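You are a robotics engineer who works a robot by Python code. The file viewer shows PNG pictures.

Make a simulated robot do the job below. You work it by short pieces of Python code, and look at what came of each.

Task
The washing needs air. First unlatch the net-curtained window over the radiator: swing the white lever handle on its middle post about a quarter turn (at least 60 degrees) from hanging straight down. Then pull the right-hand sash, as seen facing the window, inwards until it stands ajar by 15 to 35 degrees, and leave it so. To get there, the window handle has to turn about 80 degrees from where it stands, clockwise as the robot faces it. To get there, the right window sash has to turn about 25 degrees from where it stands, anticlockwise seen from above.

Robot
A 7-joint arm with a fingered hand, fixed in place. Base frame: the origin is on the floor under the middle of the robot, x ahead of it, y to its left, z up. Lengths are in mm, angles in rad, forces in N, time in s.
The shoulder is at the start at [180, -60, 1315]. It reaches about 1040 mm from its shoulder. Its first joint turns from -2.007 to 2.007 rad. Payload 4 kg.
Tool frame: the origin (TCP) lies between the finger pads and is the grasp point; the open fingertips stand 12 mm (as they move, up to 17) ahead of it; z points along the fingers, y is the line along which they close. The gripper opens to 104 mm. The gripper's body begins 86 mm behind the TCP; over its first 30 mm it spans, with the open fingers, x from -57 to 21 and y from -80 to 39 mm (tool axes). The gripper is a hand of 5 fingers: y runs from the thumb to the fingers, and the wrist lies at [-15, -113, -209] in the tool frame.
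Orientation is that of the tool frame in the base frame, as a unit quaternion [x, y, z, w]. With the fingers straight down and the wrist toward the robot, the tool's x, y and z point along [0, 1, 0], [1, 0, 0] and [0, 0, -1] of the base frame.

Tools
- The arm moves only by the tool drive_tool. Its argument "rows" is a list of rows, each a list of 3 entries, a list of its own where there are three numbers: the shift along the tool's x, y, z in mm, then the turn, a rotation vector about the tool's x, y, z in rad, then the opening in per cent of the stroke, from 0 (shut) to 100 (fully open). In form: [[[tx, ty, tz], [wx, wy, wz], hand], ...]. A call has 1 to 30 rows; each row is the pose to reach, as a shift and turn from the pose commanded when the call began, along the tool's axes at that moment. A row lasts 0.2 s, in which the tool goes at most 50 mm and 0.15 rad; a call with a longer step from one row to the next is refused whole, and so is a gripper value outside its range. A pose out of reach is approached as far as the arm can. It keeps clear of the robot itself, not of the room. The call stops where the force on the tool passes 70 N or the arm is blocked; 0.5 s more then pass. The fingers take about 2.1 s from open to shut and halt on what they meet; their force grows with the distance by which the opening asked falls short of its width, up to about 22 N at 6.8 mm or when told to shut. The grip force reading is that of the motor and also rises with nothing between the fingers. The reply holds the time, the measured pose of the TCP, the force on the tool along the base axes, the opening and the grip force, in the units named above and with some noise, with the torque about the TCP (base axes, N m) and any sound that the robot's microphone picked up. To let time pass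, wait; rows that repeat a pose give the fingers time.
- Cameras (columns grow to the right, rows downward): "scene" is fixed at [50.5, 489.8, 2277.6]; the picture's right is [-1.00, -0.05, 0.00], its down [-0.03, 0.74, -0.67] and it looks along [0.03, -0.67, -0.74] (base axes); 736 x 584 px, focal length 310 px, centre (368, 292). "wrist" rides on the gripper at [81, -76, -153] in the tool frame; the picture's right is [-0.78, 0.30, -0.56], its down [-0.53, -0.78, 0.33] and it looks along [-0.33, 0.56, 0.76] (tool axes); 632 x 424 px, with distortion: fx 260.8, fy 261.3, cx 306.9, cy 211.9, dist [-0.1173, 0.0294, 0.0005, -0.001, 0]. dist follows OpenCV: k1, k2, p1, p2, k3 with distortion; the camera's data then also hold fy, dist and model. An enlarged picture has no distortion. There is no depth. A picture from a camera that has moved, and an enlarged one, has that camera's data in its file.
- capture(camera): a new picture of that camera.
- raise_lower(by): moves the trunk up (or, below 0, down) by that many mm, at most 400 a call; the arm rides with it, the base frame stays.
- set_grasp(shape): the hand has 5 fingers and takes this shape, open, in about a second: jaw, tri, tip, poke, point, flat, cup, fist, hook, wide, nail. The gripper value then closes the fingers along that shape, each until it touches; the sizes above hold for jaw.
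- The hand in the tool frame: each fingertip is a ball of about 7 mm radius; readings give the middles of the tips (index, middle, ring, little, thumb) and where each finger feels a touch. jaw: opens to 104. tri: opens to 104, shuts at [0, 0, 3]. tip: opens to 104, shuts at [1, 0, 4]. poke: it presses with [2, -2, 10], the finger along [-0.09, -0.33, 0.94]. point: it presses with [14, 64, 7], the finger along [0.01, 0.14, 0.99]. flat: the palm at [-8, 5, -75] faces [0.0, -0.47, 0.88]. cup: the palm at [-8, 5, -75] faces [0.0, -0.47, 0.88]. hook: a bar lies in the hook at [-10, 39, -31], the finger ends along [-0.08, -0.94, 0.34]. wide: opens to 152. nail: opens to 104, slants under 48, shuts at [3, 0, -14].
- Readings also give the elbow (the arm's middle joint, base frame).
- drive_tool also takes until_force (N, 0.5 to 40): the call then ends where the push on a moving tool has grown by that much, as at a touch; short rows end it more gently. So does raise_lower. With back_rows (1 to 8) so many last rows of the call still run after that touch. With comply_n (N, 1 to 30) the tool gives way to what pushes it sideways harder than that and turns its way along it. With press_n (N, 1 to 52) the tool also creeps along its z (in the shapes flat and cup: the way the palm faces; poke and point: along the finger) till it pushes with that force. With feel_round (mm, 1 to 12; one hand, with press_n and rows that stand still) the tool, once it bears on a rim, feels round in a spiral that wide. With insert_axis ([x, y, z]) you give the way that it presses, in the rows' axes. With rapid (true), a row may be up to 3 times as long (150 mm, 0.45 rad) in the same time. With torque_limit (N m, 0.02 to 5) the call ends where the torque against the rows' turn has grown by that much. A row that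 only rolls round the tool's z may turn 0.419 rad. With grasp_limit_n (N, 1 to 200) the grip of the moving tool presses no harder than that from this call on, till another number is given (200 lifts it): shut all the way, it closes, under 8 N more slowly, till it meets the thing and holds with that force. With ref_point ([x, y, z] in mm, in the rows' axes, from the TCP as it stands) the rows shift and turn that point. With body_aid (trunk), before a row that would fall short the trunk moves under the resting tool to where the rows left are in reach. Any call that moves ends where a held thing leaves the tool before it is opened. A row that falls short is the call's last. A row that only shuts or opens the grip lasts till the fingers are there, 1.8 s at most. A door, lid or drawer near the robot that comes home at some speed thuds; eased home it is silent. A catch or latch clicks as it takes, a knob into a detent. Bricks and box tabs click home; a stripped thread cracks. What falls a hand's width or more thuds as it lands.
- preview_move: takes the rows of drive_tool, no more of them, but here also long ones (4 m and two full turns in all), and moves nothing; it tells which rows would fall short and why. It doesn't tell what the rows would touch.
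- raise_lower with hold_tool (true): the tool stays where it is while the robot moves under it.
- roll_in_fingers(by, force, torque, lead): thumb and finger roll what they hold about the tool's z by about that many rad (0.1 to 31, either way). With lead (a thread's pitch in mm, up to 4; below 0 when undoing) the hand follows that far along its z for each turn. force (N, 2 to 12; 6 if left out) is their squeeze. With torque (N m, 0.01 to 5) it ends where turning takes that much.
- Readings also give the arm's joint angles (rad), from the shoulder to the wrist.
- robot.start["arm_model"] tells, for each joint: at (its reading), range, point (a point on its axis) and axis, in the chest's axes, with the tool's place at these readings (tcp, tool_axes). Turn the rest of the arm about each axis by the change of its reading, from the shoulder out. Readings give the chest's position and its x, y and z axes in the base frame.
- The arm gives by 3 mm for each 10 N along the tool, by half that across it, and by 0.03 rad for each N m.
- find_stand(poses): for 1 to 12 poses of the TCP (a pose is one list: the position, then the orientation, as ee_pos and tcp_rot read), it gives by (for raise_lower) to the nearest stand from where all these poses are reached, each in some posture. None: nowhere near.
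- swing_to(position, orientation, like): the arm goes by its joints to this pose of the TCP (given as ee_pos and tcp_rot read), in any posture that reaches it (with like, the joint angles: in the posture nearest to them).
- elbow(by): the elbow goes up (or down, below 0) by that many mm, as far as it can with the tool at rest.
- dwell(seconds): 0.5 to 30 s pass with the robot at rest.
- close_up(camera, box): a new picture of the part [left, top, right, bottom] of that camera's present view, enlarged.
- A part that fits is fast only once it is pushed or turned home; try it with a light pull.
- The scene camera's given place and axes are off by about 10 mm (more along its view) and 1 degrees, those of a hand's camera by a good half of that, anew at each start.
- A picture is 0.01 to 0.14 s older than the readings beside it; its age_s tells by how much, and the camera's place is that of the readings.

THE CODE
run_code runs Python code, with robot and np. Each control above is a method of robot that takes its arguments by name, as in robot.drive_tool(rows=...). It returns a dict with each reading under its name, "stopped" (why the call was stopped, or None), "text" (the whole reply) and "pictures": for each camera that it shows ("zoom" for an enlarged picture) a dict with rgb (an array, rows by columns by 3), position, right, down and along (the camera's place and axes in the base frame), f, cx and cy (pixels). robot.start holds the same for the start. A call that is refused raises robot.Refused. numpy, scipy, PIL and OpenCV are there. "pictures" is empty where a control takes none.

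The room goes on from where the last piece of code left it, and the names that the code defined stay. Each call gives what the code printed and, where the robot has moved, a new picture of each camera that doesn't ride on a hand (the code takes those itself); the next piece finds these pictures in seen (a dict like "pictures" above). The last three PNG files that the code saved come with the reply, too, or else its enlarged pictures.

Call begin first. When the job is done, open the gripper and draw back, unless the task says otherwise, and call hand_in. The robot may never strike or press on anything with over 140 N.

Request:
begin()

```text
The code runs in /workdir/runs/start0.
time: 0.0
ee_pos: [352.8, -400.1, 1719.3]
tcp_rot: [0.707, 0.707, 0.0, 0.0]
ft_force: [-0.1, 0.5, -0.6]
moment: [0.0, -0.01, 0.01]
width: 103.9
finger_force: 0.0
shape: jaw
fingertips: [[6.1, 58.1, 2.3], [-11.2, 59.2, 3.4], [-27.9, 59.6, 0.0], [-43.0, 57.3, -18.4], [-0.1, -59.1, 2.5]]
joint angles: [1.531, -0.021, 0.119, 1.175, 0.66, 1.81, -1.19]
elbow: [186.9, -92.7, 1741.2]
trunk travel left (down, up): [-850.0, 60.0]
chest position: [181.3, 0.4, 1315.2]
chest axes: [[1.0, -0.0002, -0.0004], [0.0002, 1.0, 0.0006], [0.0004, -0.0006, 1.0]]
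at 0 s; pictures: scene
```

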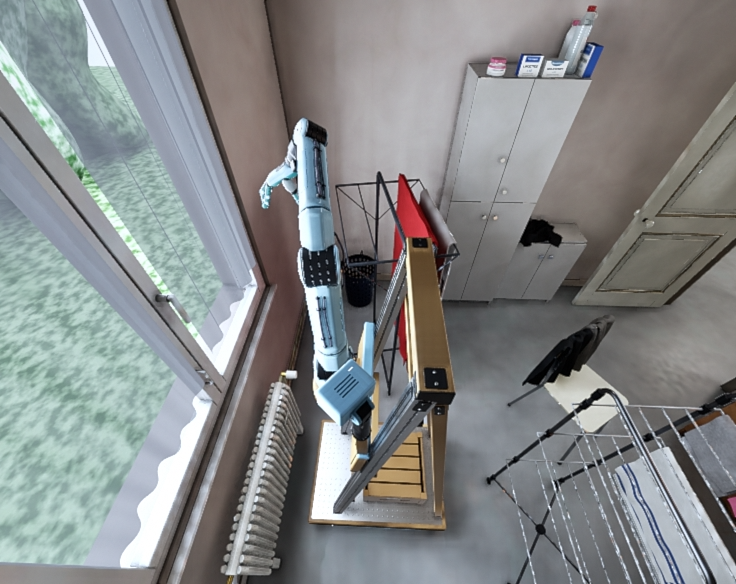

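```python
import json
print({k:v for k,v in robot.start.items() if k not in('pictures','text')})
for k,p in robot.start['pictures'].items(): print(k,{a:b for a,b in p.items() if a!='rgb'})
from PIL import Image
r=robot.capture(camera='wrist')
p=r['pictures']['wrist']; print({a:b for a,b in p.items() if a!='rgb'})
Image.fromarray(p['rgb']).save('w.png')
r=robot.close_up(camera='scene',box=[120,255,240,350])
Image.fromarray(r['pictures']['zoom']['rgb']).save('z1.png')
print({a:b for a,b in r['pictures']['zoom'].items() if a!='rgb'})
r=robot.close_up(camera='scene',box=[0,0,368,450])
Image.fromarray(r['pictures']['zoom']['rgb']).save('z2.png')
```

```text
{'stopped': None, 'time': 0.0, 'ee_pos': [352.8, -400.1, 1719.3], 'tcp_rot': [0.707, 0.707, 0.0, 0.0], 'ft_force': [-0.1, 0.5, -0.6], 'moment': [0.0, -0.01, 0.01], 'width': 103.9, 'finger_force': 0.0, 'shape': 'jaw', 'fingertips': [[6.1, 58.1, 2.3], [-11.2, 59.2, 3.4], [-27.9, 59.6, 0.0], [-43.0, 57.3, -18.4], [-0.1, -59.1, 2.5]], 'joint angles': [1.531, -0.021, 0.119, 1.175, 0.66, 1.81, -1.19], 'elbow': [186.9, -92.7, 1741.2], 'trunk travel left (down, up)': [-850.0, 60.0], 'chest position': [181.3, 0.4, 1315.2], 'chest axes': [[1.0, -0.0002, -0.0004], [0.0002, 1.0, 0.0006], [0.0004, -0.0006, 1.0]], 'arm_model': {'at': [1.53083, -0.02182, 0.11956, 1.17443, 0.66061, 1.80921, -1.18997], 'range': [[-1.95477, 1.95477], [-0.31416, 2.70526], [-2.56563, 2.56563], [0.03491, 2.56563], [-2.86234, 2.86234], [-2.00713, 2.00713], [-3.00197, 3.00197]], 'point': [[-0.5, -59.3, -99.5], [-0.5, -59.2, 0.5], [-0.7, -56.4, 127.6], [5.3, -89.2, 425.3], [20.4, -181.7, 510.8], [57.7, -412.3, 614.7], [99.9, -412.3, 558.8]], 'axis': [[0.0004, -0.0006, -1.0], [0.9992, 0.04, 0.0004], [-0.0013, 0.0224, 0.9997], [0.9873, 0.1589, -0.0023], [0.1461, -0.9019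, 0.4066], [0.7413, 0.3719, 0.5587], [0.6021, -0.0006, -0.7984]], 'slides': [False, False, False, False, False, False, False], 'tcp': [171.3, -397.4, 405.5], 'tool_axes': [[0.0002, 1.0, -0.0006], [1.0, -0.0002, 0.0004], [0.0004, -0.0006, -1.0]]}}
scene {'position': array([  50.5,  489.8, 2277.6]), 'right': array([-0.9989, -0.0471,  0.    ]), 'down': array([-0.0349,  0.7394, -0.6723]), 'along': array([ 0.0317, -0.6716, -0.7403]), 'f': 309.6, 'cx': 368.0, 'cy': 292.0, 'age_s': 0.105}
wrist {'position': array([ 279.3, -318.5, 1871.5]), 'right': array([ 0.2966, -0.777 ,  0.5552]), 'down': array([-0.7776, -0.534 , -0.3319]), 'along': array([ 0.5544, -0.3333, -0.7626]), 'f': 260.8, 'cx': 306.9, 'cy': 211.9, 'fy': 261.3, 'dist': array([-0.1173,  0.0294,  0.0005, -0.001 ,  0.    ]), 'model': 'radial', 'age_s': 0.098}
{'position': array([ 279.3, -318.5, 1871.5]), 'right': array([ 0.2966, -0.777 ,  0.5552]), 'down': array([-0.7776, -0.534 , -0.3319]), 'along': array([ 0.5544, -0.3333, -0.7626]), 'f': 260.8, 'cx': 306.9, 'cy': 211.9, 'fy': 261.3, 'dist': array([-0.1173,  0.0294,  0.0005, -0.001 ,  0.    ]), 'model': 'radial', 'age_s': 0.098}
{'position': array([  50.5,  489.8, 2277.6]), 'right': array([-0.9989, -0.0471,  0.    ]), 'down': array([-0.0349,  0.7394, -0.6723]), 'along': array([ 0.0317, -0.6716, -0.7403]), 'f': 1898.6, 'cx': 1521.1, 'cy': 227.6, 'age_s': 0.105}
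at 0 s; pictures: w.png, z1.png, z2.png
```

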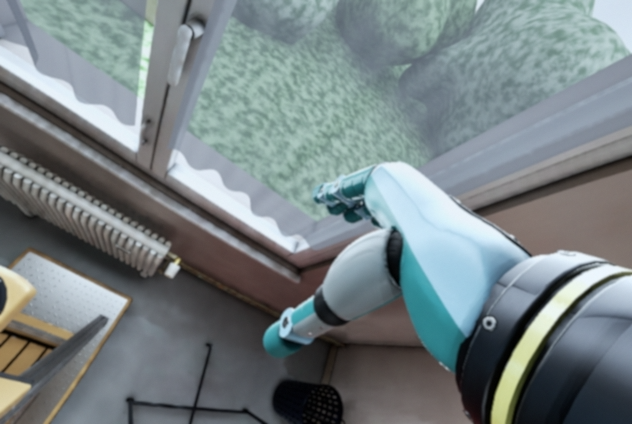

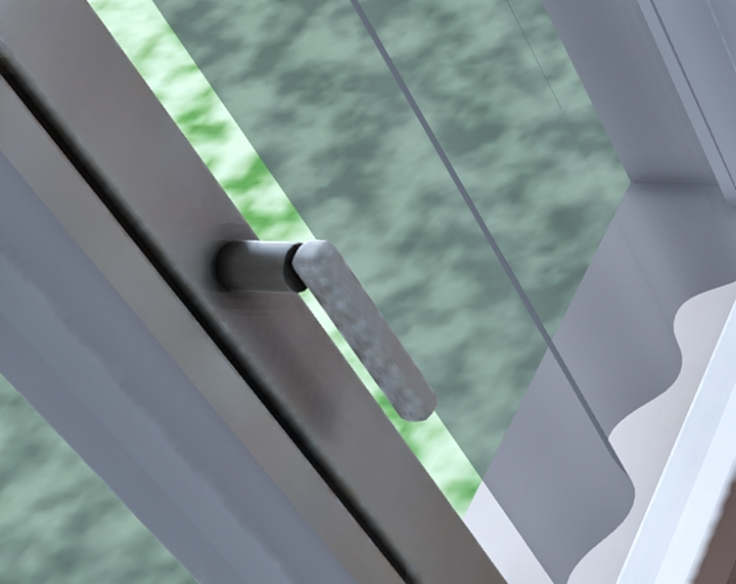

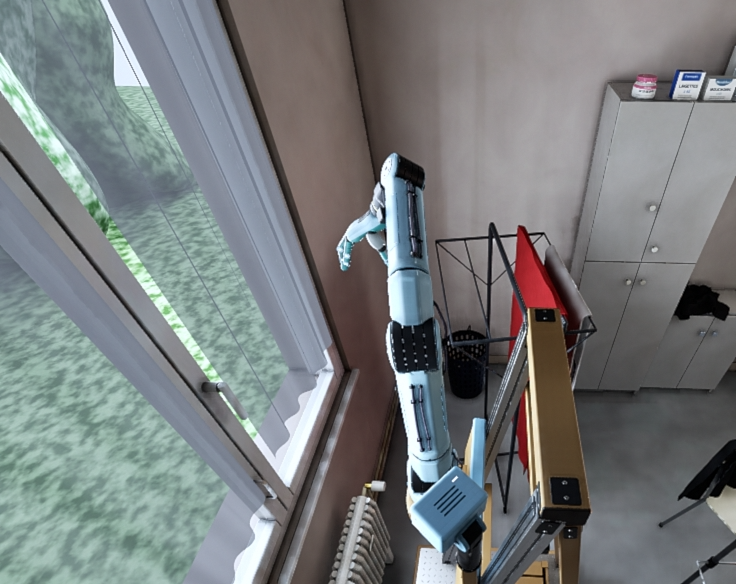

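```python
import cv2
from scipy.spatial.transform import Rotation as R
np.set_printoptions(precision=3,suppress=True,linewidth=150)
def ray(p,u,v):
    if 'dist' in p and p.get('dist') is not None:
        K=np.array([[p['f'],0,p['cx']],[0,p['fy'],p['cy']],[0,0,1]])
        x,y=cv2.undistortPointsIter(np.array([[[u,v]]],float),K,np.array(p['dist']),None,None,(3,100,1e-9))[0,0]
    else:
        x,y=(u-p['cx'])/p['f'],(v-p['cy'])/p['f']
    d=np.array(p['along'])+x*np.array(p['right'])+y*np.array(p['down'])
    return np.array(p['position'],float),d/np.linalg.norm(d)
def tri(*rs):
    A=np.zeros((3,3));b=np.zeros(3)
    for o,d in rs:
        M=np.eye(3)-np.outer(d,d);A+=M;b+=M@o
    X=np.linalg.solve(A,b)
    return X,[round(float(np.linalg.norm(np.cross(X-o,d))),1) for o,d in rs]
def proj(p,X):
    d=np.array(X,float)-p['position']
    c=np.array([d@p['right'],d@p['down'],d@p['along']])
    x,y=c[0]/c[2],c[1]/c[2]
    if 'dist' in p and p.get('dist') is not None:
        k1,k2,p1,p2,k3=p['dist'];r2=x*x+y*y;s=1+k1*r2+k2*r2*r2+k3*r2**3
        x,y=x*s+2*p1*x*y+p2*(r2+2*x*x),y*s+p1*(r2+2*y*y)+2*p2*x*y
        return np.array([p['cx']+p['f']*x,p['cy']+p['fy']*y])
    return np.array([p['cx']+p['f']*x,p['cy']+p['f']*y])
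def plane(r,ax,val):
    o,d=r;return o+d*(val-o[ax])/d[ax]
def zoom(cam,box,name):
    r=robot.close_up(camera=cam,box=box);p=r['pictures']['zoom'];Image.fromarray(p['rgb']).save(name);return p
def cap(cam,name,s=1):
    r=robot.capture(camera=cam);p=r['pictures'][cam];im=Image.fromarray(p['rgb'])
    if s!=1: im=im.resize((im.width*s,im.height*s),Image.BICUBIC)
    im.save(name);return p
W0=p; S0=robot.start['pictures']['scene']
Z1=zoom('scene',[120,255,240,350],'z1.png')
print(tri(ray(Z1,228,265),ray(W0,197,28)))
print(tri(ray(Z1,315,258),ray(W0,185,32)))
print(tri(ray(Z1,420,405),ray(W0,173,80)))
ZW=zoom('wrist',[110,0,290,190],'z2.png')
Z3=zoom('scene',[170,240,320,420],'z3.png')
```

```text
(array([ 746.988, -125.153, 1528.516]), [7.9, 7.9])
(array([ 699.   , -126.085, 1538.558]), [5.0, 5.0])
(array([ 698.47 , -125.203, 1416.647]), [2.9, 2.9])
at 0 s; pictures: z1.png, z2.png, z3.png
```

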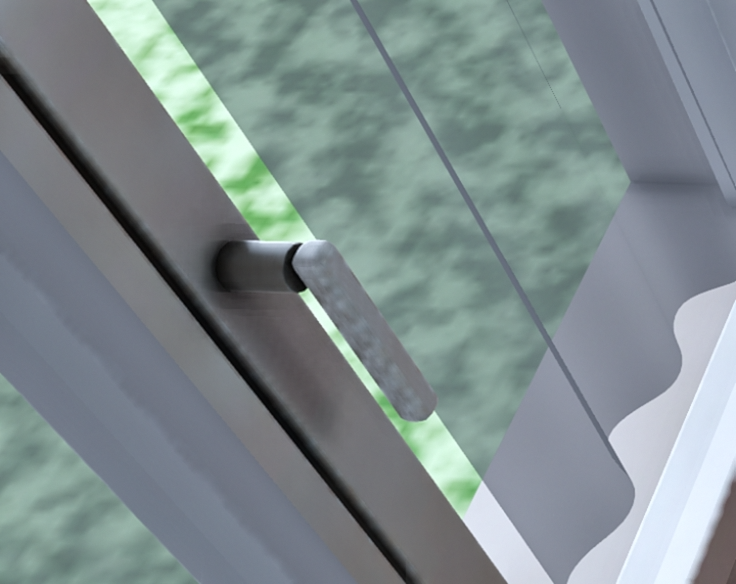

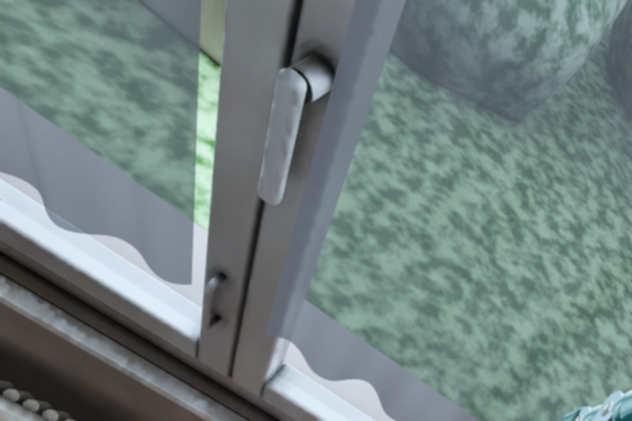

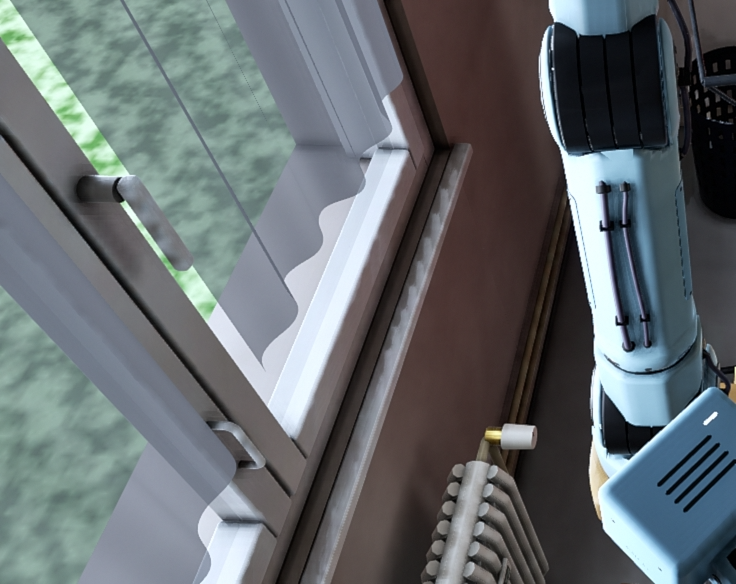

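```python
ZW2=zoom('wrist',[240,150,420,330],'z2.png')
# bottom of meeting gap
print('gap bottom',tri(ray(Z3,292,497),ray(ZW,231,378)))
print('inner corner left',tri(ray(Z3,272,417),ray(ZW,281,366)))
for nm,uv in dict(gap=(292,497),r_corner=(433,150),glass_r=(408,150),sillr=(470,145)).items():
    print(nm,plane(ray(Z3,*uv),0,747))
Z4=zoom('scene',[210,240,300,320],'z3.png')
Z5=zoom('scene',[100,0,300,220],'z1.png')
AM=robot.start['arm_model']
def fk(q,chest=np.array([181.3,0.4,1315.2]),allp=False):
    T=np.eye(4);pts=[]
    for i in range(7):
        a=np.array(AM['axis'][i]);a/=np.linalg.norm(a);pt=np.array(AM['point'][i])
        pts.append(T[:3,:3]@pt+T[:3,3]+chest)
        Rm=R.from_rotvec(a*(q[i]-AM['at'][i])).as_matrix()
        M=np.eye(4);M[:3,:3]=Rm;M[:3,3]=pt-Rm@pt
        T=T@M
    pos=T[:3,:3]@np.array(AM['tcp'])+T[:3,3]+chest
    Rt=T[:3,:3]@np.array(AM['tool_axes']).T
    return (pos,Rt,np.array(pts)) if allp else (pos,Rt)
print(fk(robot.start['joint angles'],allp=True))
print(fk([0,0,0,0,0,0,0],allp=True))
```

```text
gap bottom (array([750.241, -94.581, 898.912]), [7.1, 7.1])
inner corner left (array([ 767.043, -162.522, 1004.562]), [6.4, 6.4])
gap [747.    -86.258 920.783]
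r_corner [ 747.    -789.347  887.513]
glass_r [ 747.    -705.594  976.251]
sillr [ 747.    -943.677  739.403]
(array([ 352.179, -397.321, 1720.142]), array([[ 0.001,  1.   , -0.001],
       [ 1.   , -0.001,  0.001],
       [ 0.001, -0.001, -1.   ]]), array([[ 180.8  ,  -58.9  , 1215.7  ],
       [ 180.8  ,  -58.8  , 1315.7  ],
       [ 180.605,  -56.104, 1442.802],
       [ 186.587,  -89.153, 1740.475],
       [ 201.628, -181.782, 1825.845],
       [ 238.771, -412.552, 1929.422],
       [ 280.918, -412.47 , 1873.482]]))
(array([ 215.623,  -43.204, 2351.191]), array([[ 0.   , -0.799,  0.601],
       [ 1.   ,  0.   ,  0.   ],
       [-0.001,  0.601,  0.799]]), array([[ 180.8  ,  -58.9  , 1215.7  ],
       [ 180.722,  -58.798, 1315.7  ],
       [ 180.717,  -58.762, 1442.831],
       [ 220.572,  -58.555, 1739.729],
       [ 180.514,  -58.473, 1860.103],
       [ 180.414,  -58.396, 2115.765],
       [ 180.407,  -58.307, 2185.805]]))
at 0 s; pictures: z2.png, z3.png, z1.png
```

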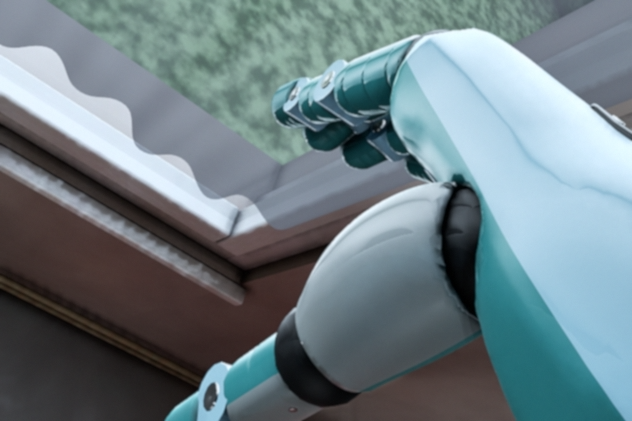

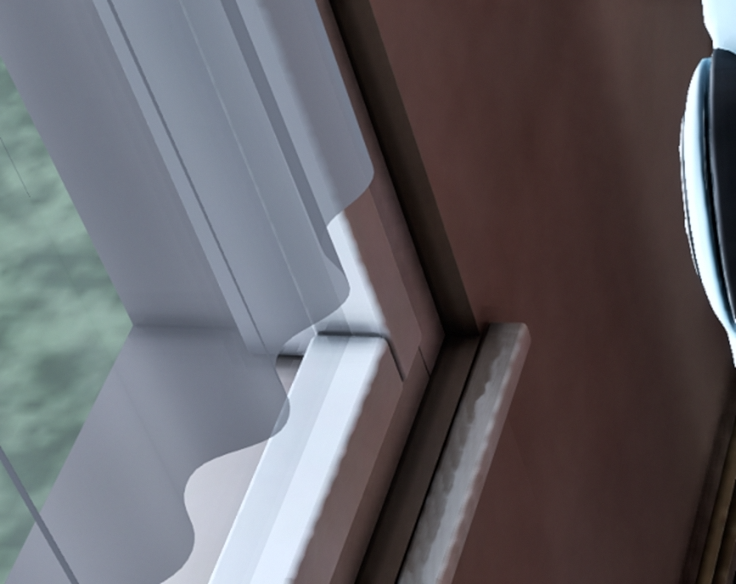

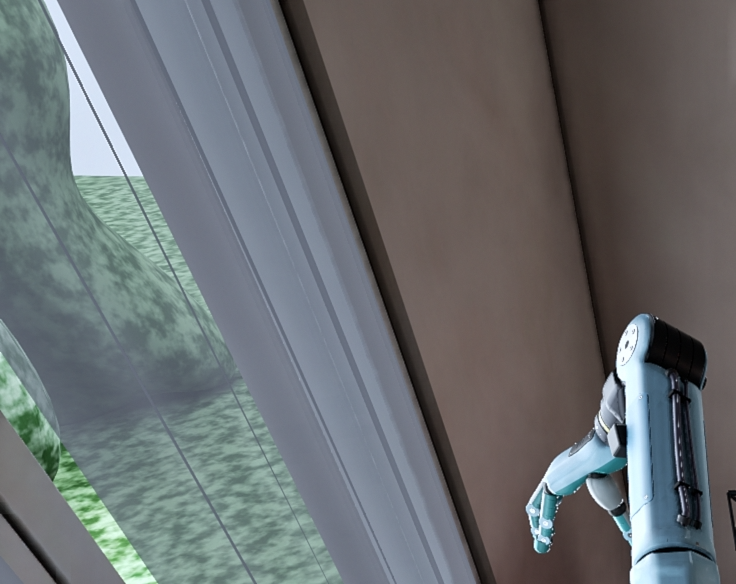

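```python
Z6=zoom('scene',[270,170,500,540],'z1.png')
for uv in [(310,520),(445,527),(443,425),(322,422)]: print(plane(ray(S0,*uv),2,60))
for z in (1400,1500,1600,1700):
  print(z,[plane(ray(S0,*uv),2,z).round() for uv in [(415,392),(454,392),(407,238),(432,238)]])
from scipy.optimize import least_squares
LO=np.array(AM['range'])[:,0];HI=np.array(AM['range'])[:,1]
def ik(pos,Rt,q0,dz=0,w=0.5):
    ch=np.array([181.3,0.4,1315.2+dz])
    def f(q):
        p_,R_=fk(q,ch)
        return np.r_[p_-pos,300*R.from_matrix(R_@Rt.T).as_rotvec(),w*(q-q0)]
    s=least_squares(f,np.clip(q0,LO+1e-3,HI-1e-3),bounds=(LO,HI),max_nfev=60)
    return s.x,np.linalg.norm(s.fun[:6])
RA=np.array([[0,0,1],[0,-1,0],[1,0,0]],float).T
RB=np.array([[0,0,-1],[0,1,0],[1,0,0]],float).T
PIV=np.array([700,-125,1528.]);HG=np.array([745,-780,0.])
def path(R0,L=75):
    g=PIV+[8,0,-L];out=[(g-R0[:,2]*80,R0),(g,R0)]
    for a in (28,56,85):
        Rx=R.from_rotvec([np.radians(a),0,0]).as_matrix();out.append((PIV+Rx@(g-PIV),Rx@R0))
    g1,R1=out[-1]
    for a in (8,16,25):
        Rz=R.from_rotvec([0,0,np.radians(a)]).as_matrix();out.append((HG+Rz@(g1-HG),Rz@R1))
    g2,R2=out[-1];out.append((g2-R2[:,2]*60,R2))
    return out
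for nm,R0 in(('A',RA),('B',RB)):
    ps=[list(p_)+list(R.from_matrix(r_).as_quat()) for p_,r_ in path(R0)]
    try: print(nm,robot.find_stand(poses=[[float(x) for x in p_] for p_ in ps])['text'])
    except Exception as e: print(e)
```

```text
[397.178 277.524  60.   ]
[-380.792  273.33    60.   ]
[-434.936 -297.532   60.   ]
[ 409.318 -278.166   60.   ]
1400 [array([ -70.,   87., 1400.]), array([-185.,   81., 1400.]), array([ -74., -646., 1400.]), array([-187., -652., 1400.])]
1500 [array([ -56.,  133., 1500.]), array([-158.,  128., 1500.]), array([ -59., -517., 1500.]), array([-160., -522., 1500.])]
1600 [array([ -42.,  178., 1600.]), array([-131.,  174., 1600.]), array([ -45., -387., 1600.]), array([-133., -391., 1600.])]
1700 [array([ -29.,  224., 1700.]), array([-105.,  221., 1700.]), array([ -31., -258., 1700.]), array([-106., -261., 1700.])]
A by: None
B by: None
at 0 s; pictures: scene, z1.png
```

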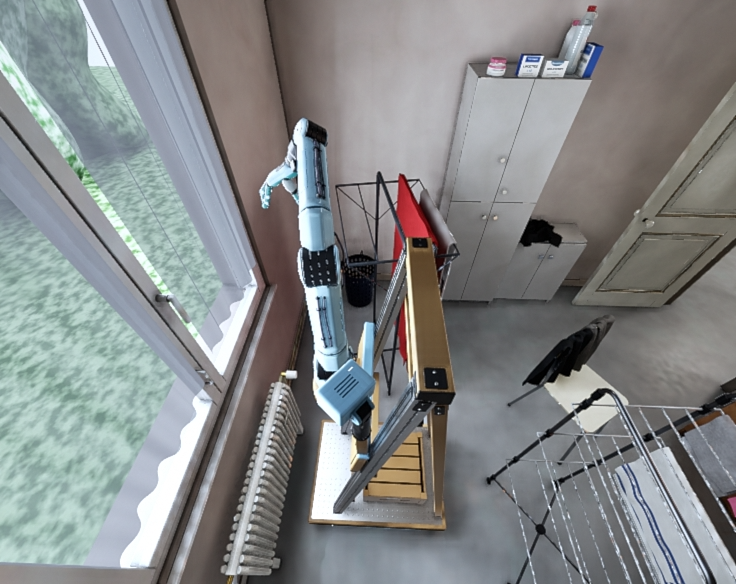

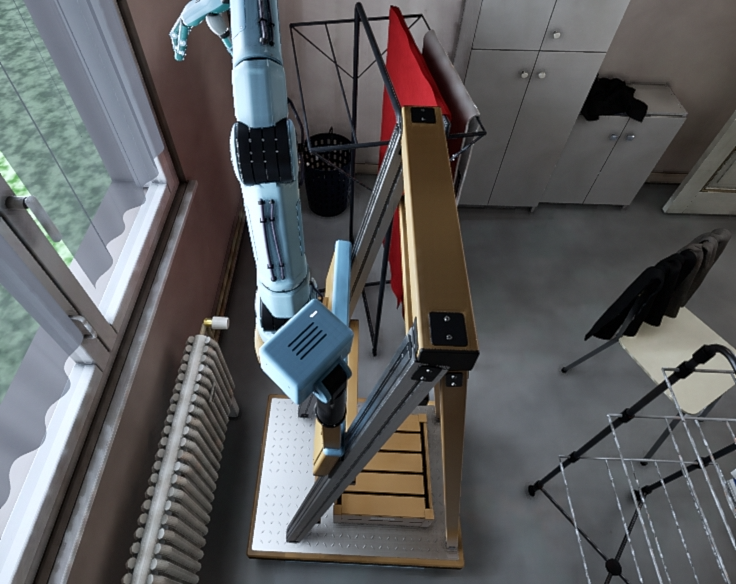

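```python
def P7(p_,r_): return [float(x) for x in list(p_)+list(R.from_matrix(r_).as_quat())]
for nm,R0 in(('A',RA),('B',RB)):
    for i,(p_,r_) in enumerate(path(R0)):
        print(nm,i,p_.round(),robot.find_stand(poses=[P7(p_,r_)])['text'])
```

```text
A 0 [ 628. -125. 1453.] by: -600.0
A 1 [ 708. -125. 1453.] by: 0.0
A 2 [ 708.  -90. 1462.] by: 0.0
A 3 [ 708.  -63. 1486.] by: 0.0
A 4 [ 708.  -50. 1521.] by: 0.0
A 5 [ 607.  -63. 1521.] by: 0.0
A 6 [ 508.  -89. 1521.] by: None
A 7 [ 403. -134. 1521.] by: None
A 8 [ 349. -160. 1521.] by: None
B 0 [ 628. -125. 1453.] by: 0.0
B 1 [ 708. -125. 1453.] by: 0.0
B 2 [ 708.  -90. 1462.] by: 0.0
B 3 [ 708.  -63. 1486.] by: 0.0
B 4 [ 708.  -50. 1521.] by: 0.0
B 5 [ 607.  -63. 1521.] by: -200.0
B 6 [ 508.  -89. 1521.] by: None
B 7 [ 403. -134. 1521.] by: -600.0
B 8 [ 349. -160. 1521.] by: -200.0
at 0 s; pictures: scene
```

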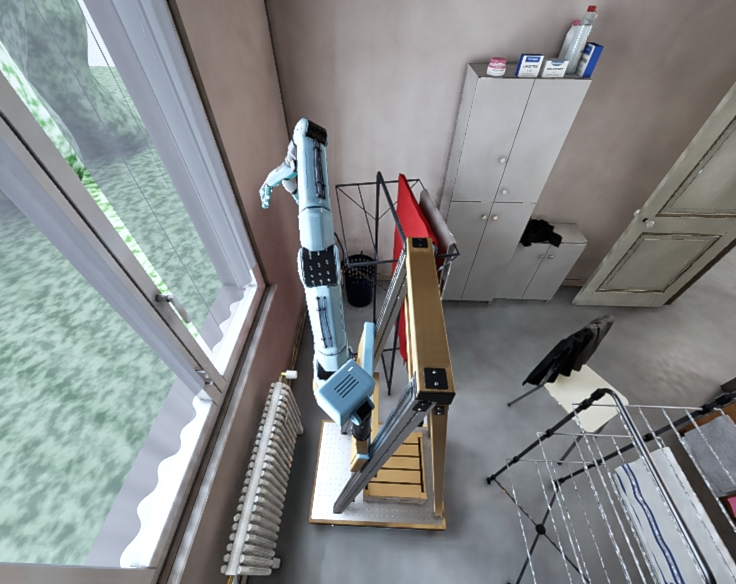

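```python
r=robot.raise_lower(by=-200);print(r['text'])
Z6=zoom('scene',[270,170,500,540],'z1.png')
W1=cap('wrist','w.png',2)
```

```text
time: 2.9
ee_pos: [352.0, -399.6, 1520.3]
tcp_rot: [0.707, 0.707, 0.001, 0.0]
ft_force: [-0.1, 0.0, 0.7]
moment: [-0.01, -0.01, -0.03]
width: 103.9
finger_force: 0.1
shape: jaw
fingertips: [[6.1, 58.1, 2.3], [-11.2, 59.2, 3.4], [-27.9, 59.6, 0.0], [-43.0, 57.3, -18.4], [-0.1, -59.1, 2.5]]
joint angles: [1.124, -0.035, -0.365, 1.187, 0.661, 1.855, -1.253]
elbow: [215.0, -88.1, 1542.8]
trunk travel left (down, up): [-650.0, 260.0]
chest position: [217.6, -1.8, 1116.3]
chest axes: [[1.0, 0.0, -0.0005], [0.0, 1.0, 0.0006], [0.0005, -0.0006, 1.0]]
at 3 s; pictures: scene, z1.png, w.png
```

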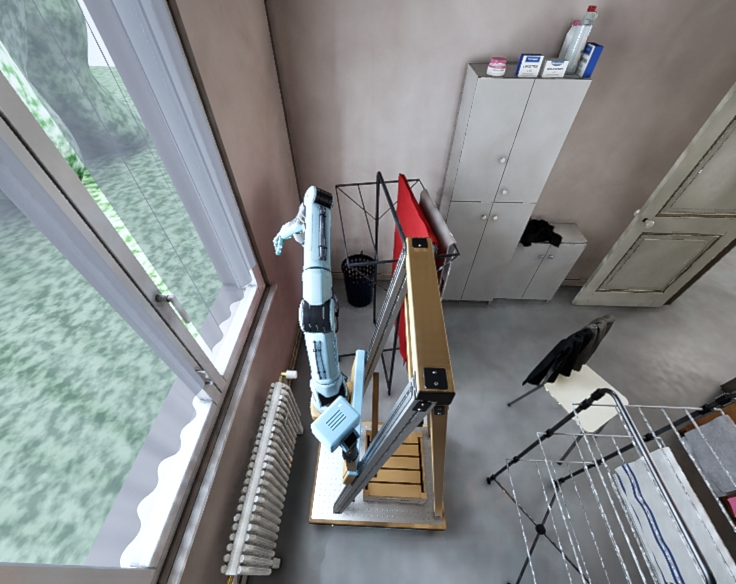

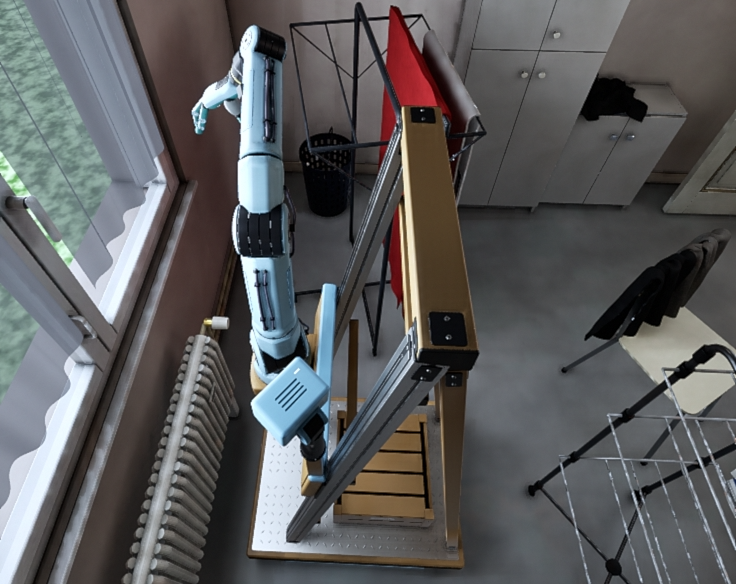

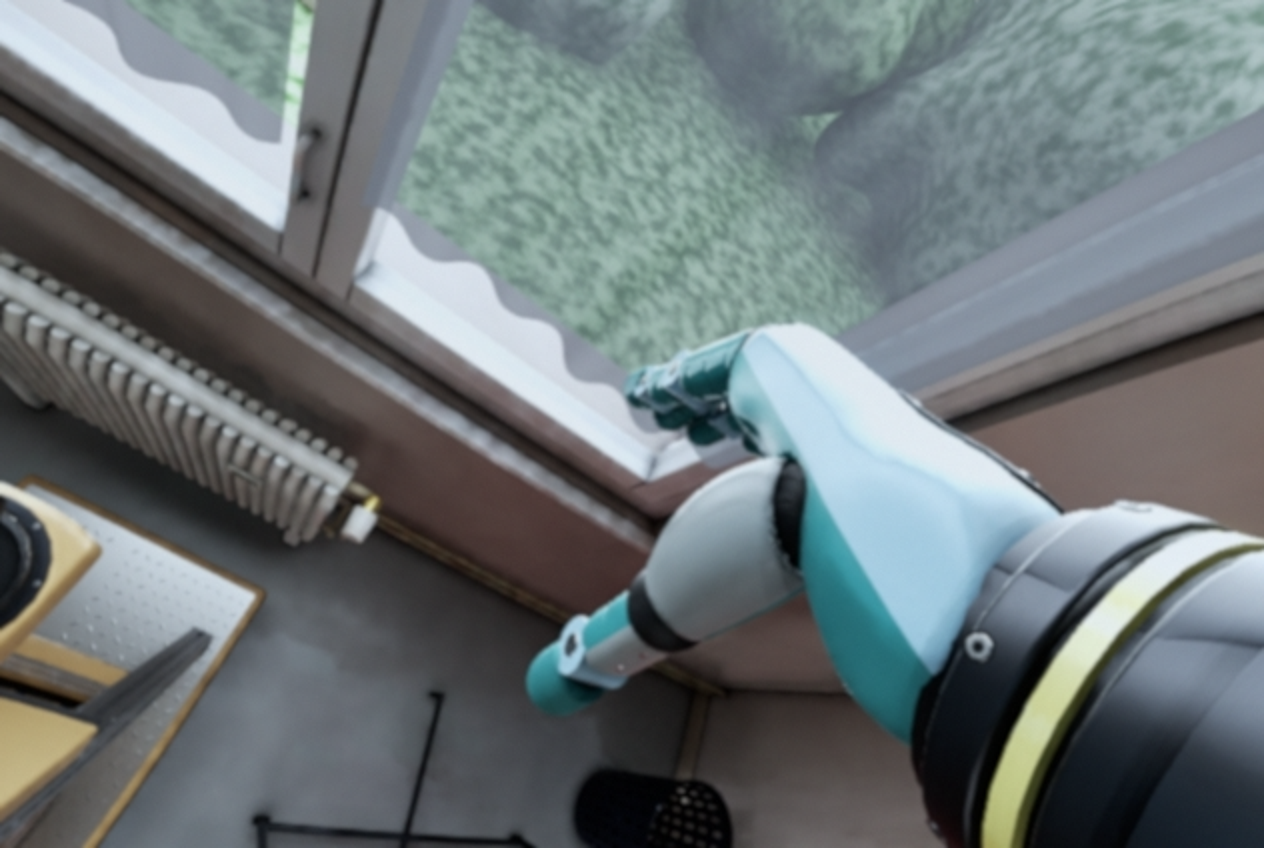

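```python
o,d=ray(S0,336,423);print('head',tri(ray(S0,346,390),(o+[-36.3,2,199],d)))
def chest(dz): return np.array([181.3-0.1825*dz,0.0,1315.2+dz])
# fast fk + jacobian
AX=np.array(AM['axis']);AX/=np.linalg.norm(AX,axis=1)[:,None];PT=np.array(AM['point'],float);AT=np.array(AM['at'])
TCP0=np.array(AM['tcp']);TA=np.array(AM['tool_axes']).T
KS=[np.array([[0,-a[2],a[1]],[a[2],0,-a[0]],[-a[1],a[0],0]]) for a in AX]
def fkj(q,ch):
    Rm=np.eye(3);t=np.zeros(3);P=[];A=[]
    for i in range(7):
        P.append(Rm@PT[i]+t+ch);A.append(Rm@AX[i])
        th=q[i]-AT[i];K=KS[i];Ri=np.eye(3)+np.sin(th)*K+(1-np.cos(th))*K@K
        t=t+Rm@(PT[i]-Ri@PT[i]);Rm=Rm@Ri
    pos=Rm@TCP0+t+ch;P=np.array(P);A=np.array(A)
    J=np.vstack([np.cross(A,pos-P).T,300*A.T])
    return pos,Rm@TA,P,J
def ik(pos,Rt,q0,dz=0,n=60,m=0.03):
    q=np.array(q0,float);ch=chest(dz)
    for k in range(n):
        p_,R_,P,J=fkj(q,ch)
        e=np.r_[pos-p_,300*cv2.Rodrigues(Rt@R_.T)[0].ravel()]
        if np.linalg.norm(e)<0.5:break
        Jm=J.copy()
        for _ in range(2):
            dq=Jm.T@np.linalg.solve(Jm@Jm.T+100*np.eye(6),e)
            bad=((q<=LO+m+1e-6)&(dq<0))|((q>=HI-m-1e-6)&(dq>0))
            if not bad.any():break
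            Jm[:,bad]=0
        s=np.abs(dq).max()
        if s>0.3:dq*=0.3/s
        q=np.clip(q+dq,LO+m,HI-m)
    return q,np.linalg.norm(e),P
rng=np.random.default_rng(0)
def sols(pos,Rt,dz,N=25):
    out=[]
    for _ in range(N):
        q,e,P=ik(pos,Rt,rng.uniform(LO,HI),dz)
        if e<1: out.append((q,P))
    return out
import time;t=time.time()
for nm,R0 in(('A',RA),('B',RB)):
  for dz in(0,-200,-400):
    print(nm,dz,[len(sols(p_,r_,dz,8)) for p_,r_ in path(R0)])
print(time.time()-t)
```

```text
head (array([ 108.637,  213.951, 1672.044]), [0.1, 0.1])
A 0 [0, 3, 5, 7, 4, 5, 0, 0, 0]
A -200 [2, 5, 5, 3, 4, 0, 0, 0, 0]
A -400 [0, 2, 1, 2, 6, 0, 0, 0, 0]
B 0 [5, 7, 4, 7, 6, 0, 0, 0, 0]
B -200 [1, 5, 4, 6, 2, 3, 0, 0, 2]
B -400 [0, 3, 2, 2, 5, 0, 0, 0, 0]
16.241158723831177
at 3 s; pictures: none, as the robot has not moved
```

```python
_,R0z,Pz,Jz=fkj(np.zeros(7),np.zeros(3));print(Pz,Jz[3:].T/300)
WR=R0z.T@(Pz[5]-_);print(WR)
a_=np.array([40,0,424.3]);b_=np.array([-40,0,375.9])
def Ry(t):
    c,s=np.cos(t),np.sin(t);return np.array([[c,0,s],[0,1,0],[-s,0,c]])
def Rz(t):
    c,s=np.cos(t),np.sin(t);return np.array([[c,-s,0],[s,c,0],[0,0,1]])
def Rx(t):
    c,s=np.cos(t),np.sin(t);return np.array([[1,0,0],[0,c,-s],[0,s,c]])
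q4s=np.linspace(0.21,2.9,400);d4=np.array([np.linalg.norm(a_+Ry(t)@b_) for t in q4s])
wrap=lambda x:(x+np.pi)%(2*np.pi)-np.pi
SW=np.linspace(-np.pi,np.pi,120,endpoint=False)
def aik(pos,Rt,dz):
    S=chest(dz)+[-0.5,-59,0.5];W=pos+Rt@WR;v=W-S;D=np.linalg.norm(v)
    if D>d4[0] or D<d4[-1]:return np.zeros((0,7)),np.zeros((0,3)),W
    q4=np.interp(D,d4[::-1],q4s[::-1]);w0=a_+Ry(q4)@b_
    u=v/D;u0=w0/np.linalg.norm(w0)
    ax=np.cross(u0,u);Rb=R.from_rotvec(ax/np.linalg.norm(ax)*np.arccos(np.clip(u0@u,-1,1))).as_matrix()
    R3=R.from_rotvec(SW[:,None]*u).as_matrix()@Rb
    E=S+R3@a_
    def zyz(M,sg):
        b=sg*np.arccos(np.clip(M[:,2,2],-1,1));a=np.arctan2(sg*M[:,1,2],sg*M[:,0,2]);c=np.arctan2(sg*M[:,2,1],-sg*M[:,2,0]);return a,b,c
    Rw=np.transpose(R3@Ry(q4),(0,2,1))@Rt@R0z.T
    Q=[]
    for s1 in(1,-1):
        a,b,c=zyz(R3,s1)
        for s2 in(1,-1):
            d,e,f=zyz(Rw,s2);Q.append(np.c_[-a,b,c,np.full(len(a),q4),d,e,f])
    Q=np.vstack(Q);E=np.tile(E,(4,1))
    ok=((Q>LO)&(Q<HI)).all(1)
    return Q[ok],E[ok],W
Q,E,W=aik(*path(RB)[1],0);print(len(Q),Q[:2],fkj(Q[0],chest(0))[:2])
```

```text
[[ -0.5   -59.3   -99.5  ]
 [ -0.578 -59.198   0.5  ]
 [ -0.583 -59.162 127.631]
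 [ 39.272 -58.955 424.529]
 [ -0.786 -58.873 544.903]
 [ -0.886 -58.796 800.565]
 [ -0.893 -58.707 870.605]] [[ 0.    -0.001 -1.   ]
 [-0.     1.    -0.001]
 [-0.     0.001  1.   ]
 [-0.     1.    -0.001]
 [-0.     0.001  1.   ]
 [ 0.     1.    -0.001]
 [-0.     0.001  1.   ]]
[ -15.054 -113.465 -209.273]
136 [[-0.704  0.691 -1.571  2.319  2.154  1.972  2.536]
 [-0.703  0.646 -1.544  2.319  2.127  1.929  2.507]] (array([ 707.838, -125.373, 1453.035]), array([[ 0.001,  0.   ,  1.   ],
       [-0.   ,  1.   , -0.   ],
       [-1.   , -0.   ,  0.001]]))
at 3 s; pictures: none, as the robot has not moved
```

```python
def segd(P,a,b):
    a=np.array(a,float);b=np.array(b,float);t=np.clip((P-a)@(b-a)/((b-a)@(b-a)),0,1);return np.linalg.norm(P-a-t[...,None]*(b-a),axis=-1)
def clear(E,W,dz,ang):
    ch=chest(dz);S=ch+[-0.5,-59,0.5]
    ts=np.linspace(0.3,1,5)[None,:,None];t2=np.linspace(0,1,6)[None,:,None]
    P=np.concatenate([S+ts*(E[:,None]-S),E[:,None]+t2*(W-E[:,None])],1)
    c=[]
    for y in(-215,215):
        c.append(segd(P,[260,y,60],[-35,y,1700])-30-60)
    c.append(segd(P,[-68,-240,1670],[-68,240,1670])-55-60)
    c.append(segd(P,ch+[-72,214,300],ch+[-100,214,0])-90-60)
    c.append(segd(P,ch+[-130,-230,-60],ch+[-130,230,-60])-50-60)
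    c.append(720-P[...,0]-60)
    Rs=Rz(np.radians(ang));L=(P-HG)@Rs
    dx=-L[...,0];dy=np.maximum(L[...,1]-690,0)
    c.append(np.where(dy>0,np.hypot(dx,dy),dx)-60)
    return np.min(np.array(c),axis=(0,2))
def fullpath(R0,L=75,turn=85,op=25,ret=60):
    g=PIV+[8,0,-L];out=[(g-R0[:,2]*s,R0,0) for s in(60,30,0)]
    for a in np.linspace(0,turn,7)[1:]:
        M=Rx(np.radians(a));out.append((PIV+M@(g-PIV),M@R0,0))
    g1,R1,_=out[-1]
    for a in np.linspace(0,op,11)[1:]:
        M=Rz(np.radians(a));out.append((HG+M@(g1-HG),M@R1,a))
    g2,R2,_=out[-1]
    out+=[(g2-R2[:,2]*s,R2,op) for s in(ret/2,ret)]
    return out
def plan(pth,dz,step=0.4):
    prev=None;hist=[]
    for i,(p_,r_,a) in enumerate(pth):
        z=dz[i] if hasattr(dz,'__len__') else dz
        Q,E,W=aik(p_,r_,z)
        if len(Q)==0:return -9,i
        sc=np.minimum(np.minimum(Q-LO,HI-Q).min(1),clear(E,W,z,a)/300)
        if prev is None: val=sc;bp=None
        else:
            Dm=np.abs(Q[:,None]-prev[0][None]).max(2)
            V=np.where(Dm<step,prev[1][None]-0.01*Dm**2,-9);bp=V.argmax(1);val=np.minimum(sc,V.max(1))
            if val.max()<=-9:return -9,i
        prev=(Q,val);hist.append((Q,E,W,bp))
    k=prev[1].argmax();best=prev[1][k];tr=[]
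    for Q,E,W,bp in hist[::-1]:
        tr.append((Q[k],E[k],W))
        if bp is not None:k=bp[k]
    return best,tr[::-1]
res=[];t=time.time()
for nm,Rb in(('A',RA),('B',RB)):
  for tilt in(-45,-30,-15,0,15,30,45,60):
    for yaw in(-30,-15,0,15,30):
      R0=Ry(np.radians(tilt))@Rb@Rx(np.radians(yaw))
      for dz in(50,-100,-250,-400,-550):
        b,tr=plan(fullpath(R0),dz)
        res.append((b,nm,tilt,yaw,dz))
res.sort(reverse=True)
for x in res[:40]:print(x)
print(time.time()-t)
```

```text
(np.float64(0.1696563177027776), 'A', 60, -15, 50)
(np.float64(0.16732779587442), 'A', 60, 0, 50)
(np.float64(0.16006693545663941), 'A', 45, 15, 50)
(np.float64(0.14449920528773252), 'A', 45, 0, 50)
(np.float64(0.1304857068252064), 'A', 45, -15, 50)
(np.float64(0.12909730339698555), 'A', 60, 30, 50)
(np.float64(0.12085671495937408), 'A', 60, 15, 50)
(np.float64(0.11824717375651536), 'A', 45, -30, 50)
(np.float64(0.09920561456490289), 'B', 60, 30, -100)
(np.float64(0.09361054952664333), 'A', 45, 30, 50)
(np.float64(0.0906649387397917), 'B', 60, 0, 50)
(np.float64(0.0895588769388392), 'B', 60, 15, -250)
(np.float64(0.08905473771031613), 'A', 60, -30, 50)
(np.float64(0.08883073933281167), 'B', 60, 0, -250)
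(np.float64(0.08291408552273577), 'B', 60, -15, 50)
(np.float64(0.07961831070326984), 'A', 30, 0, 50)
(np.float64(0.07882520166472044), 'B', 60, 30, -250)
(np.float64(0.07780957917182396), 'B', 60, 15, 50)
(np.float64(0.07602004731290718), 'A', 60, 15, -100)
(np.float64(0.07592128664442564), 'B', 60, 30, 50)
(np.float64(0.07536884055602286), 'B', 60, -15, -100)
(np.float64(0.06739442407370091), 'B', 60, 15, -100)
(np.float64(0.0623471023954687), 'A', 30, -15, 50)
(np.float64(0.05965475381173668), 'A', 60, 0, -100)
(np.float64(0.05810861195139784), 'B', 60, -15, -250)
(np.float64(0.05518525104775018), 'A', 30, 15, 50)
(np.float64(0.05466277336876931), 'B', 30, 30, 50)
(np.float64(0.05454659829649084), 'B', 60, 0, -100)
(np.float64(0.04649092423147493), 'B', 45, 0, 50)
(np.float64(0.03682203380545805), 'A', 60, 30, -100)
(np.float64(0.03298266150659205), 'B', 45, -15, 50)
(np.float64(0.031564545296855), 'A', 30, -30, 50)
(np.float64(0.03079110380643428), 'B', 45, -15, -100)
(np.float64(0.03014776502574983), 'A', 60, -15, -100)
(np.float64(0.02383799938906223), 'A', 60, 30, -250)
(np.float64(0.02241769863940855), 'B', 45, 15, 50)
(np.float64(0.01857317942283599), 'B', 15, 15, -550)
(np.float64(0.017175759697496407), 'B', 45, 30, -100)
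(np.float64(0.015697980976568493), 'B', 45, 30, 50)
(np.float64(0.014107499532067606), 'A', 60, 15, -250)
18.042300701141357
at 3 s; pictures: none, as the robot has not moved
```

```python
def pullpath(R1,L=60,op=27,ret=70):
    g1=PIV+[8,L,0]
    out=[(g1-R1[:,2]*s,R1,0) for s in(60,30,0)]
    for a in np.linspace(0,op,11)[1:]:
        M=Rz(np.radians(a));out.append((HG+M@(g1-HG),M@R1,a))
    g2,R2,_=out[-1]
    out+=[(g2-R2[:,2]*s,R2,op) for s in(ret/2,ret)]
    return out
res2=[];t=time.time()
for nm,Rb in(('A',RA),('B',RB)):
  for pitch in(-60,-40,-20,0,20,40,55,70):
    for tilt in(-30,-15,0,15,30,45):
      R1=Ry(np.radians(pitch))@Rz(np.radians(tilt))@Rx(np.pi/2)@Rb
      for dz in(50,-100,-250,-400,-550):
        b,tr=plan(pullpath(R1),dz)
        res2.append((round(float(b),3),nm,pitch,tilt,dz))
res2.sort(reverse=True)
for x in res2[:45]:print(x)
res1=[]
for nm,Rb in(('A',RA),('B',RB)):
  for tilt in(-30,-15,0,15,30):
    for yaw in(-15,0,15):
      R0=Ry(np.radians(tilt))@Rb@Rx(np.radians(yaw))
      for dz in(50,-100,-200):
        b,tr=plan(fullpath(R0)[:9],dz)
        res1.append((round(float(b),3),nm,tilt,yaw,dz))
res1.sort(reverse=True)
for x in res1[:25]:print(x)
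print(time.time()-t)
```

```text
(0.135, 'B', 70, 45, 50)
(0.134, 'A', 0, 45, 50)
(0.127, 'A', 20, 45, 50)
(0.122, 'A', -20, 45, 50)
(0.117, 'B', -20, 45, -550)
(0.108, 'B', 0, 45, -550)
(0.105, 'A', 20, 30, 50)
(0.103, 'B', 55, 30, 50)
(0.087, 'B', 55, 45, 50)
(0.085, 'A', 0, 30, 50)
(0.078, 'A', 40, 30, 50)
(0.072, 'B', 70, 30, 50)
(0.071, 'B', 40, 30, 50)
(0.066, 'B', -20, 45, 50)
(0.054, 'A', 40, 15, 50)
(0.038, 'B', -20, 45, -100)
(0.038, 'B', -20, 30, -550)
(0.038, 'A', -20, 30, 50)
(0.037, 'B', 0, 30, -550)
(0.036, 'B', 40, 45, 50)
(0.035, 'B', 0, 45, 50)
(0.034, 'B', -40, 30, -100)
(0.032, 'A', 20, 15, 50)
(0.031, 'A', 0, 15, 50)
(0.024, 'B', -40, 30, 50)
(0.022, 'A', -60, 45, 50)
(0.02, 'A', -40, 45, 50)
(0.015, 'B', 70, 45, -100)
(0.012, 'B', 40, 30, -400)
(0.01, 'B', -40, 15, -400)
(0.005, 'A', -40, 45, -100)
(0.001, 'B', 55, 45, -100)
(0.001, 'B', -40, 30, -250)
(0.001, 'A', 40, 45, 50)
(-0.005, 'B', -20, 45, -250)
(-0.007, 'B', 20, 45, 50)
(-0.023, 'B', -20, 30, -100)
(-0.029, 'B', 40, 45, -100)
(-0.047, 'B', 0, 45, -100)
(-0.053, 'B', -40, 45, 50)
(-0.053, 'B', -40, 45, -100)
(-0.053, 'B', -40, 45, -250)
(-0.053, 'B', -40, 45, -400)
(-0.053, 'B', -40, 45, -550)
(-0.063, 'B', -40, 30, -550)
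(0.312, 'A', 30, -15, -100)
(0.301, 'A', 15, -15, -100)
(0.282, 'B', 30, -15, 50)
(0.25, 'B', 30, -15, -200)
(0.247, 'A', 30, -15, 50)
(0.242, 'A', -15, -15, -200)
(0.234, 'A', 30, 0, -100)
(0.228, 'B', 30, 0, -100)
(0.224, 'B', 30, -15, -100)
(0.216, 'B', 30, 0, 50)
(0.213, 'A', 15, 0, -100)
(0.209, 'B', 30, 15, -100)
(0.208, 'B', 15, -15, -200)
(0.207, 'B', 30, 15, 50)
(0.207, 'B', -30, -15, 50)
(0.204, 'A', -30, -15, -200)
(0.201, 'B', -30, -15, -200)
(0.2, 'B', 30, 0, -200)
(0.199, 'B', -15, -15, -200)
(0.198, 'B', 15, -15, 50)
(0.198, 'A', 0, -15, -200)
(0.188, 'B', 15, 15, -100)
(0.188, 'B', 15, 0, -100)
(0.185, 'B', 15, -15, -100)
(0.184, 'A', 15, 15, -100)
15.12306523323059
at 3 s; pictures: none, as the robot has not moved
```

```python
def show(R0,dz,**k):
    pth=fullpath(R0,**k);b,tr=plan(pth,dz);print('score',b)
    if b<=-9: print('fails at',tr);return pth,None
    for i,((p_,r_,a),(q,E,W)) in enumerate(zip(pth,tr)):
        if i%2==0: print(i,p_.round(),q.round(2),'E',E.round(),'W',W.round(),'jm %.2f cl %.0f'%(np.minimum(q-LO,HI-q).min(),clear(E[None],W,dz,a)[0]))
    return pth,tr
for tilt,yaw in((45,0),(35,0)):
    R0=Ry(np.radians(tilt))@RA@Rx(np.radians(yaw))
    pth,tr=show(R0,50)
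    print(robot.find_stand(poses=[P7(p_,r_) for p_,r_,a in pth[::2]])['text'])
```

```text
score 0.14449920528773252
0 [ 666. -125. 1495.] [-1.07  1.46 -2.3   2.22  1.45  1.19  0.54] E [ 399.  294. 1438.] W [ 507.  -12. 1633.] jm 0.26 cl 79
2 [ 708. -125. 1453.] [-1.04  1.53 -2.19  2.18  1.54  1.14  0.6 ] E [ 413.  290. 1408.] W [ 549.  -12. 1590.] jm 0.38 cl 87
4 [ 708.  -89. 1462.] [-1.04  1.27 -2.13  2.11  1.48  1.38  0.8 ] E [ 402.  269. 1510.] W [ 549.  -55. 1637.] jm 0.44 cl 83
6 [ 708.  -62. 1487.] [-1.01  1.03 -2.03  2.07  1.5   1.58  0.98] E [ 391.  223. 1598.] W [ 549. -115. 1657.] jm 0.43 cl 87
8 [ 708.  -50. 1521.] [-0.97  0.74 -1.84  2.05  1.55  1.66  1.17] E [ 361.  148. 1687.] W [ 549. -177. 1646.] jm 0.35 cl 95
10 [ 645.  -56. 1521.] [-1.36  0.29 -1.96  2.15  1.21  1.28  1.13] E [ 230.   36. 1777.] W [ 498. -197. 1646.] jm 0.41 cl 82
12 [ 582.  -68. 1521.] [-1.53  0.29 -2.25  2.23  1.12  1.41  1.02] E [ 207.   39. 1779.] W [ 448. -220. 1646.] jm 0.32 cl 71
14 [ 520.  -85. 1521.] [-1.15  0.5  -2.19  2.28  1.07  1.79  0.74] E [ 276.   93. 1750.] W [ 400. -248. 1646.] jm 0.22 cl 66
16 [ 461. -107. 1521.] [-1.24  0.39 -2.36  2.3   0.88  1.79  0.63] E [ 242.   59. 1769.] W [ 355. -280. 1646.] jm 0.21 cl 71
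18 [ 403. -134. 1521.] [-1.16  0.33 -2.41  2.29  0.69  1.86  0.46] E [ 240.   31. 1777.] W [ 313. -316. 1646.] jm 0.14 cl 90
20 [ 382. -191. 1525.] [-1.09  0.18 -2.39  2.19  0.6   1.83  0.46] E [ 219.  -29. 1788.] W [ 292. -373. 1650.] jm 0.17 cl 124
by: 200.0
score 0.10617215660656808
0 [ 659. -125. 1487.] [-1.05  1.58 -2.33  2.35  1.65  1.21  0.53] E [ 406.  296. 1388.] W [ 479.  -12. 1595.] jm 0.22 cl 84
2 [ 708. -125. 1453.] [-1.03  1.64 -2.21  2.28  1.75  1.15  0.61] E [ 418.  289. 1359.] W [ 528.  -12. 1561.] jm 0.28 cl 91
4 [ 708.  -89. 1462.] [-1.05  1.39 -2.18  2.21  1.64  1.36  0.86] E [ 405.  284. 1462.] W [ 528.  -41. 1611.] jm 0.35 cl 83
6 [ 708.  -62. 1487.] [-1.05  1.15 -2.1   2.16  1.62  1.56  1.08] E [ 392.  252. 1556.] W [ 528.  -90. 1641.] jm 0.41 cl 81
8 [ 708.  -50. 1521.] [-1.    0.93 -1.98  2.13  1.68  1.72  1.3 ] E [ 379.  200. 1633.] W [ 528. -148. 1644.] jm 0.29 cl 89
10 [ 645.  -56. 1521.] [-1.09  0.8  -2.06  2.23  1.52  1.72  1.13] E [ 339.  183. 1674.] W [ 474. -169. 1644.] jm 0.28 cl 71
12 [ 582.  -68. 1521.] [-1.1   0.74 -2.17  2.31  1.36  1.81  0.96] E [ 324.  167. 1694.] W [ 421. -195. 1644.] jm 0.20 cl 67
14 [ 520.  -85. 1521.] [-1.14  0.63 -2.29  2.36  1.17  1.83  0.8 ] E [ 295.  136. 1724.] W [ 372. -225. 1644.] jm 0.18 cl 56
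16 [ 461. -107. 1521.] [-1.18  0.51 -2.42  2.38  0.96  1.83  0.66] E [ 264.   97. 1751.] W [ 325. -260. 1644.] jm 0.15 cl 57
18 [ 403. -134. 1521.] [-1.07  0.43 -2.46  2.36  0.76  1.89  0.47] E [ 265.   59. 1764.] W [ 281. -299. 1644.] jm 0.11 cl 82
20 [ 373. -186. 1524.] [-0.91  0.31 -2.39  2.27  0.66  1.88  0.42] E [ 255.    4. 1779.] W [ 251. -351. 1647.] jm 0.13 cl 115
by: None
at 3 s; pictures: scene
```

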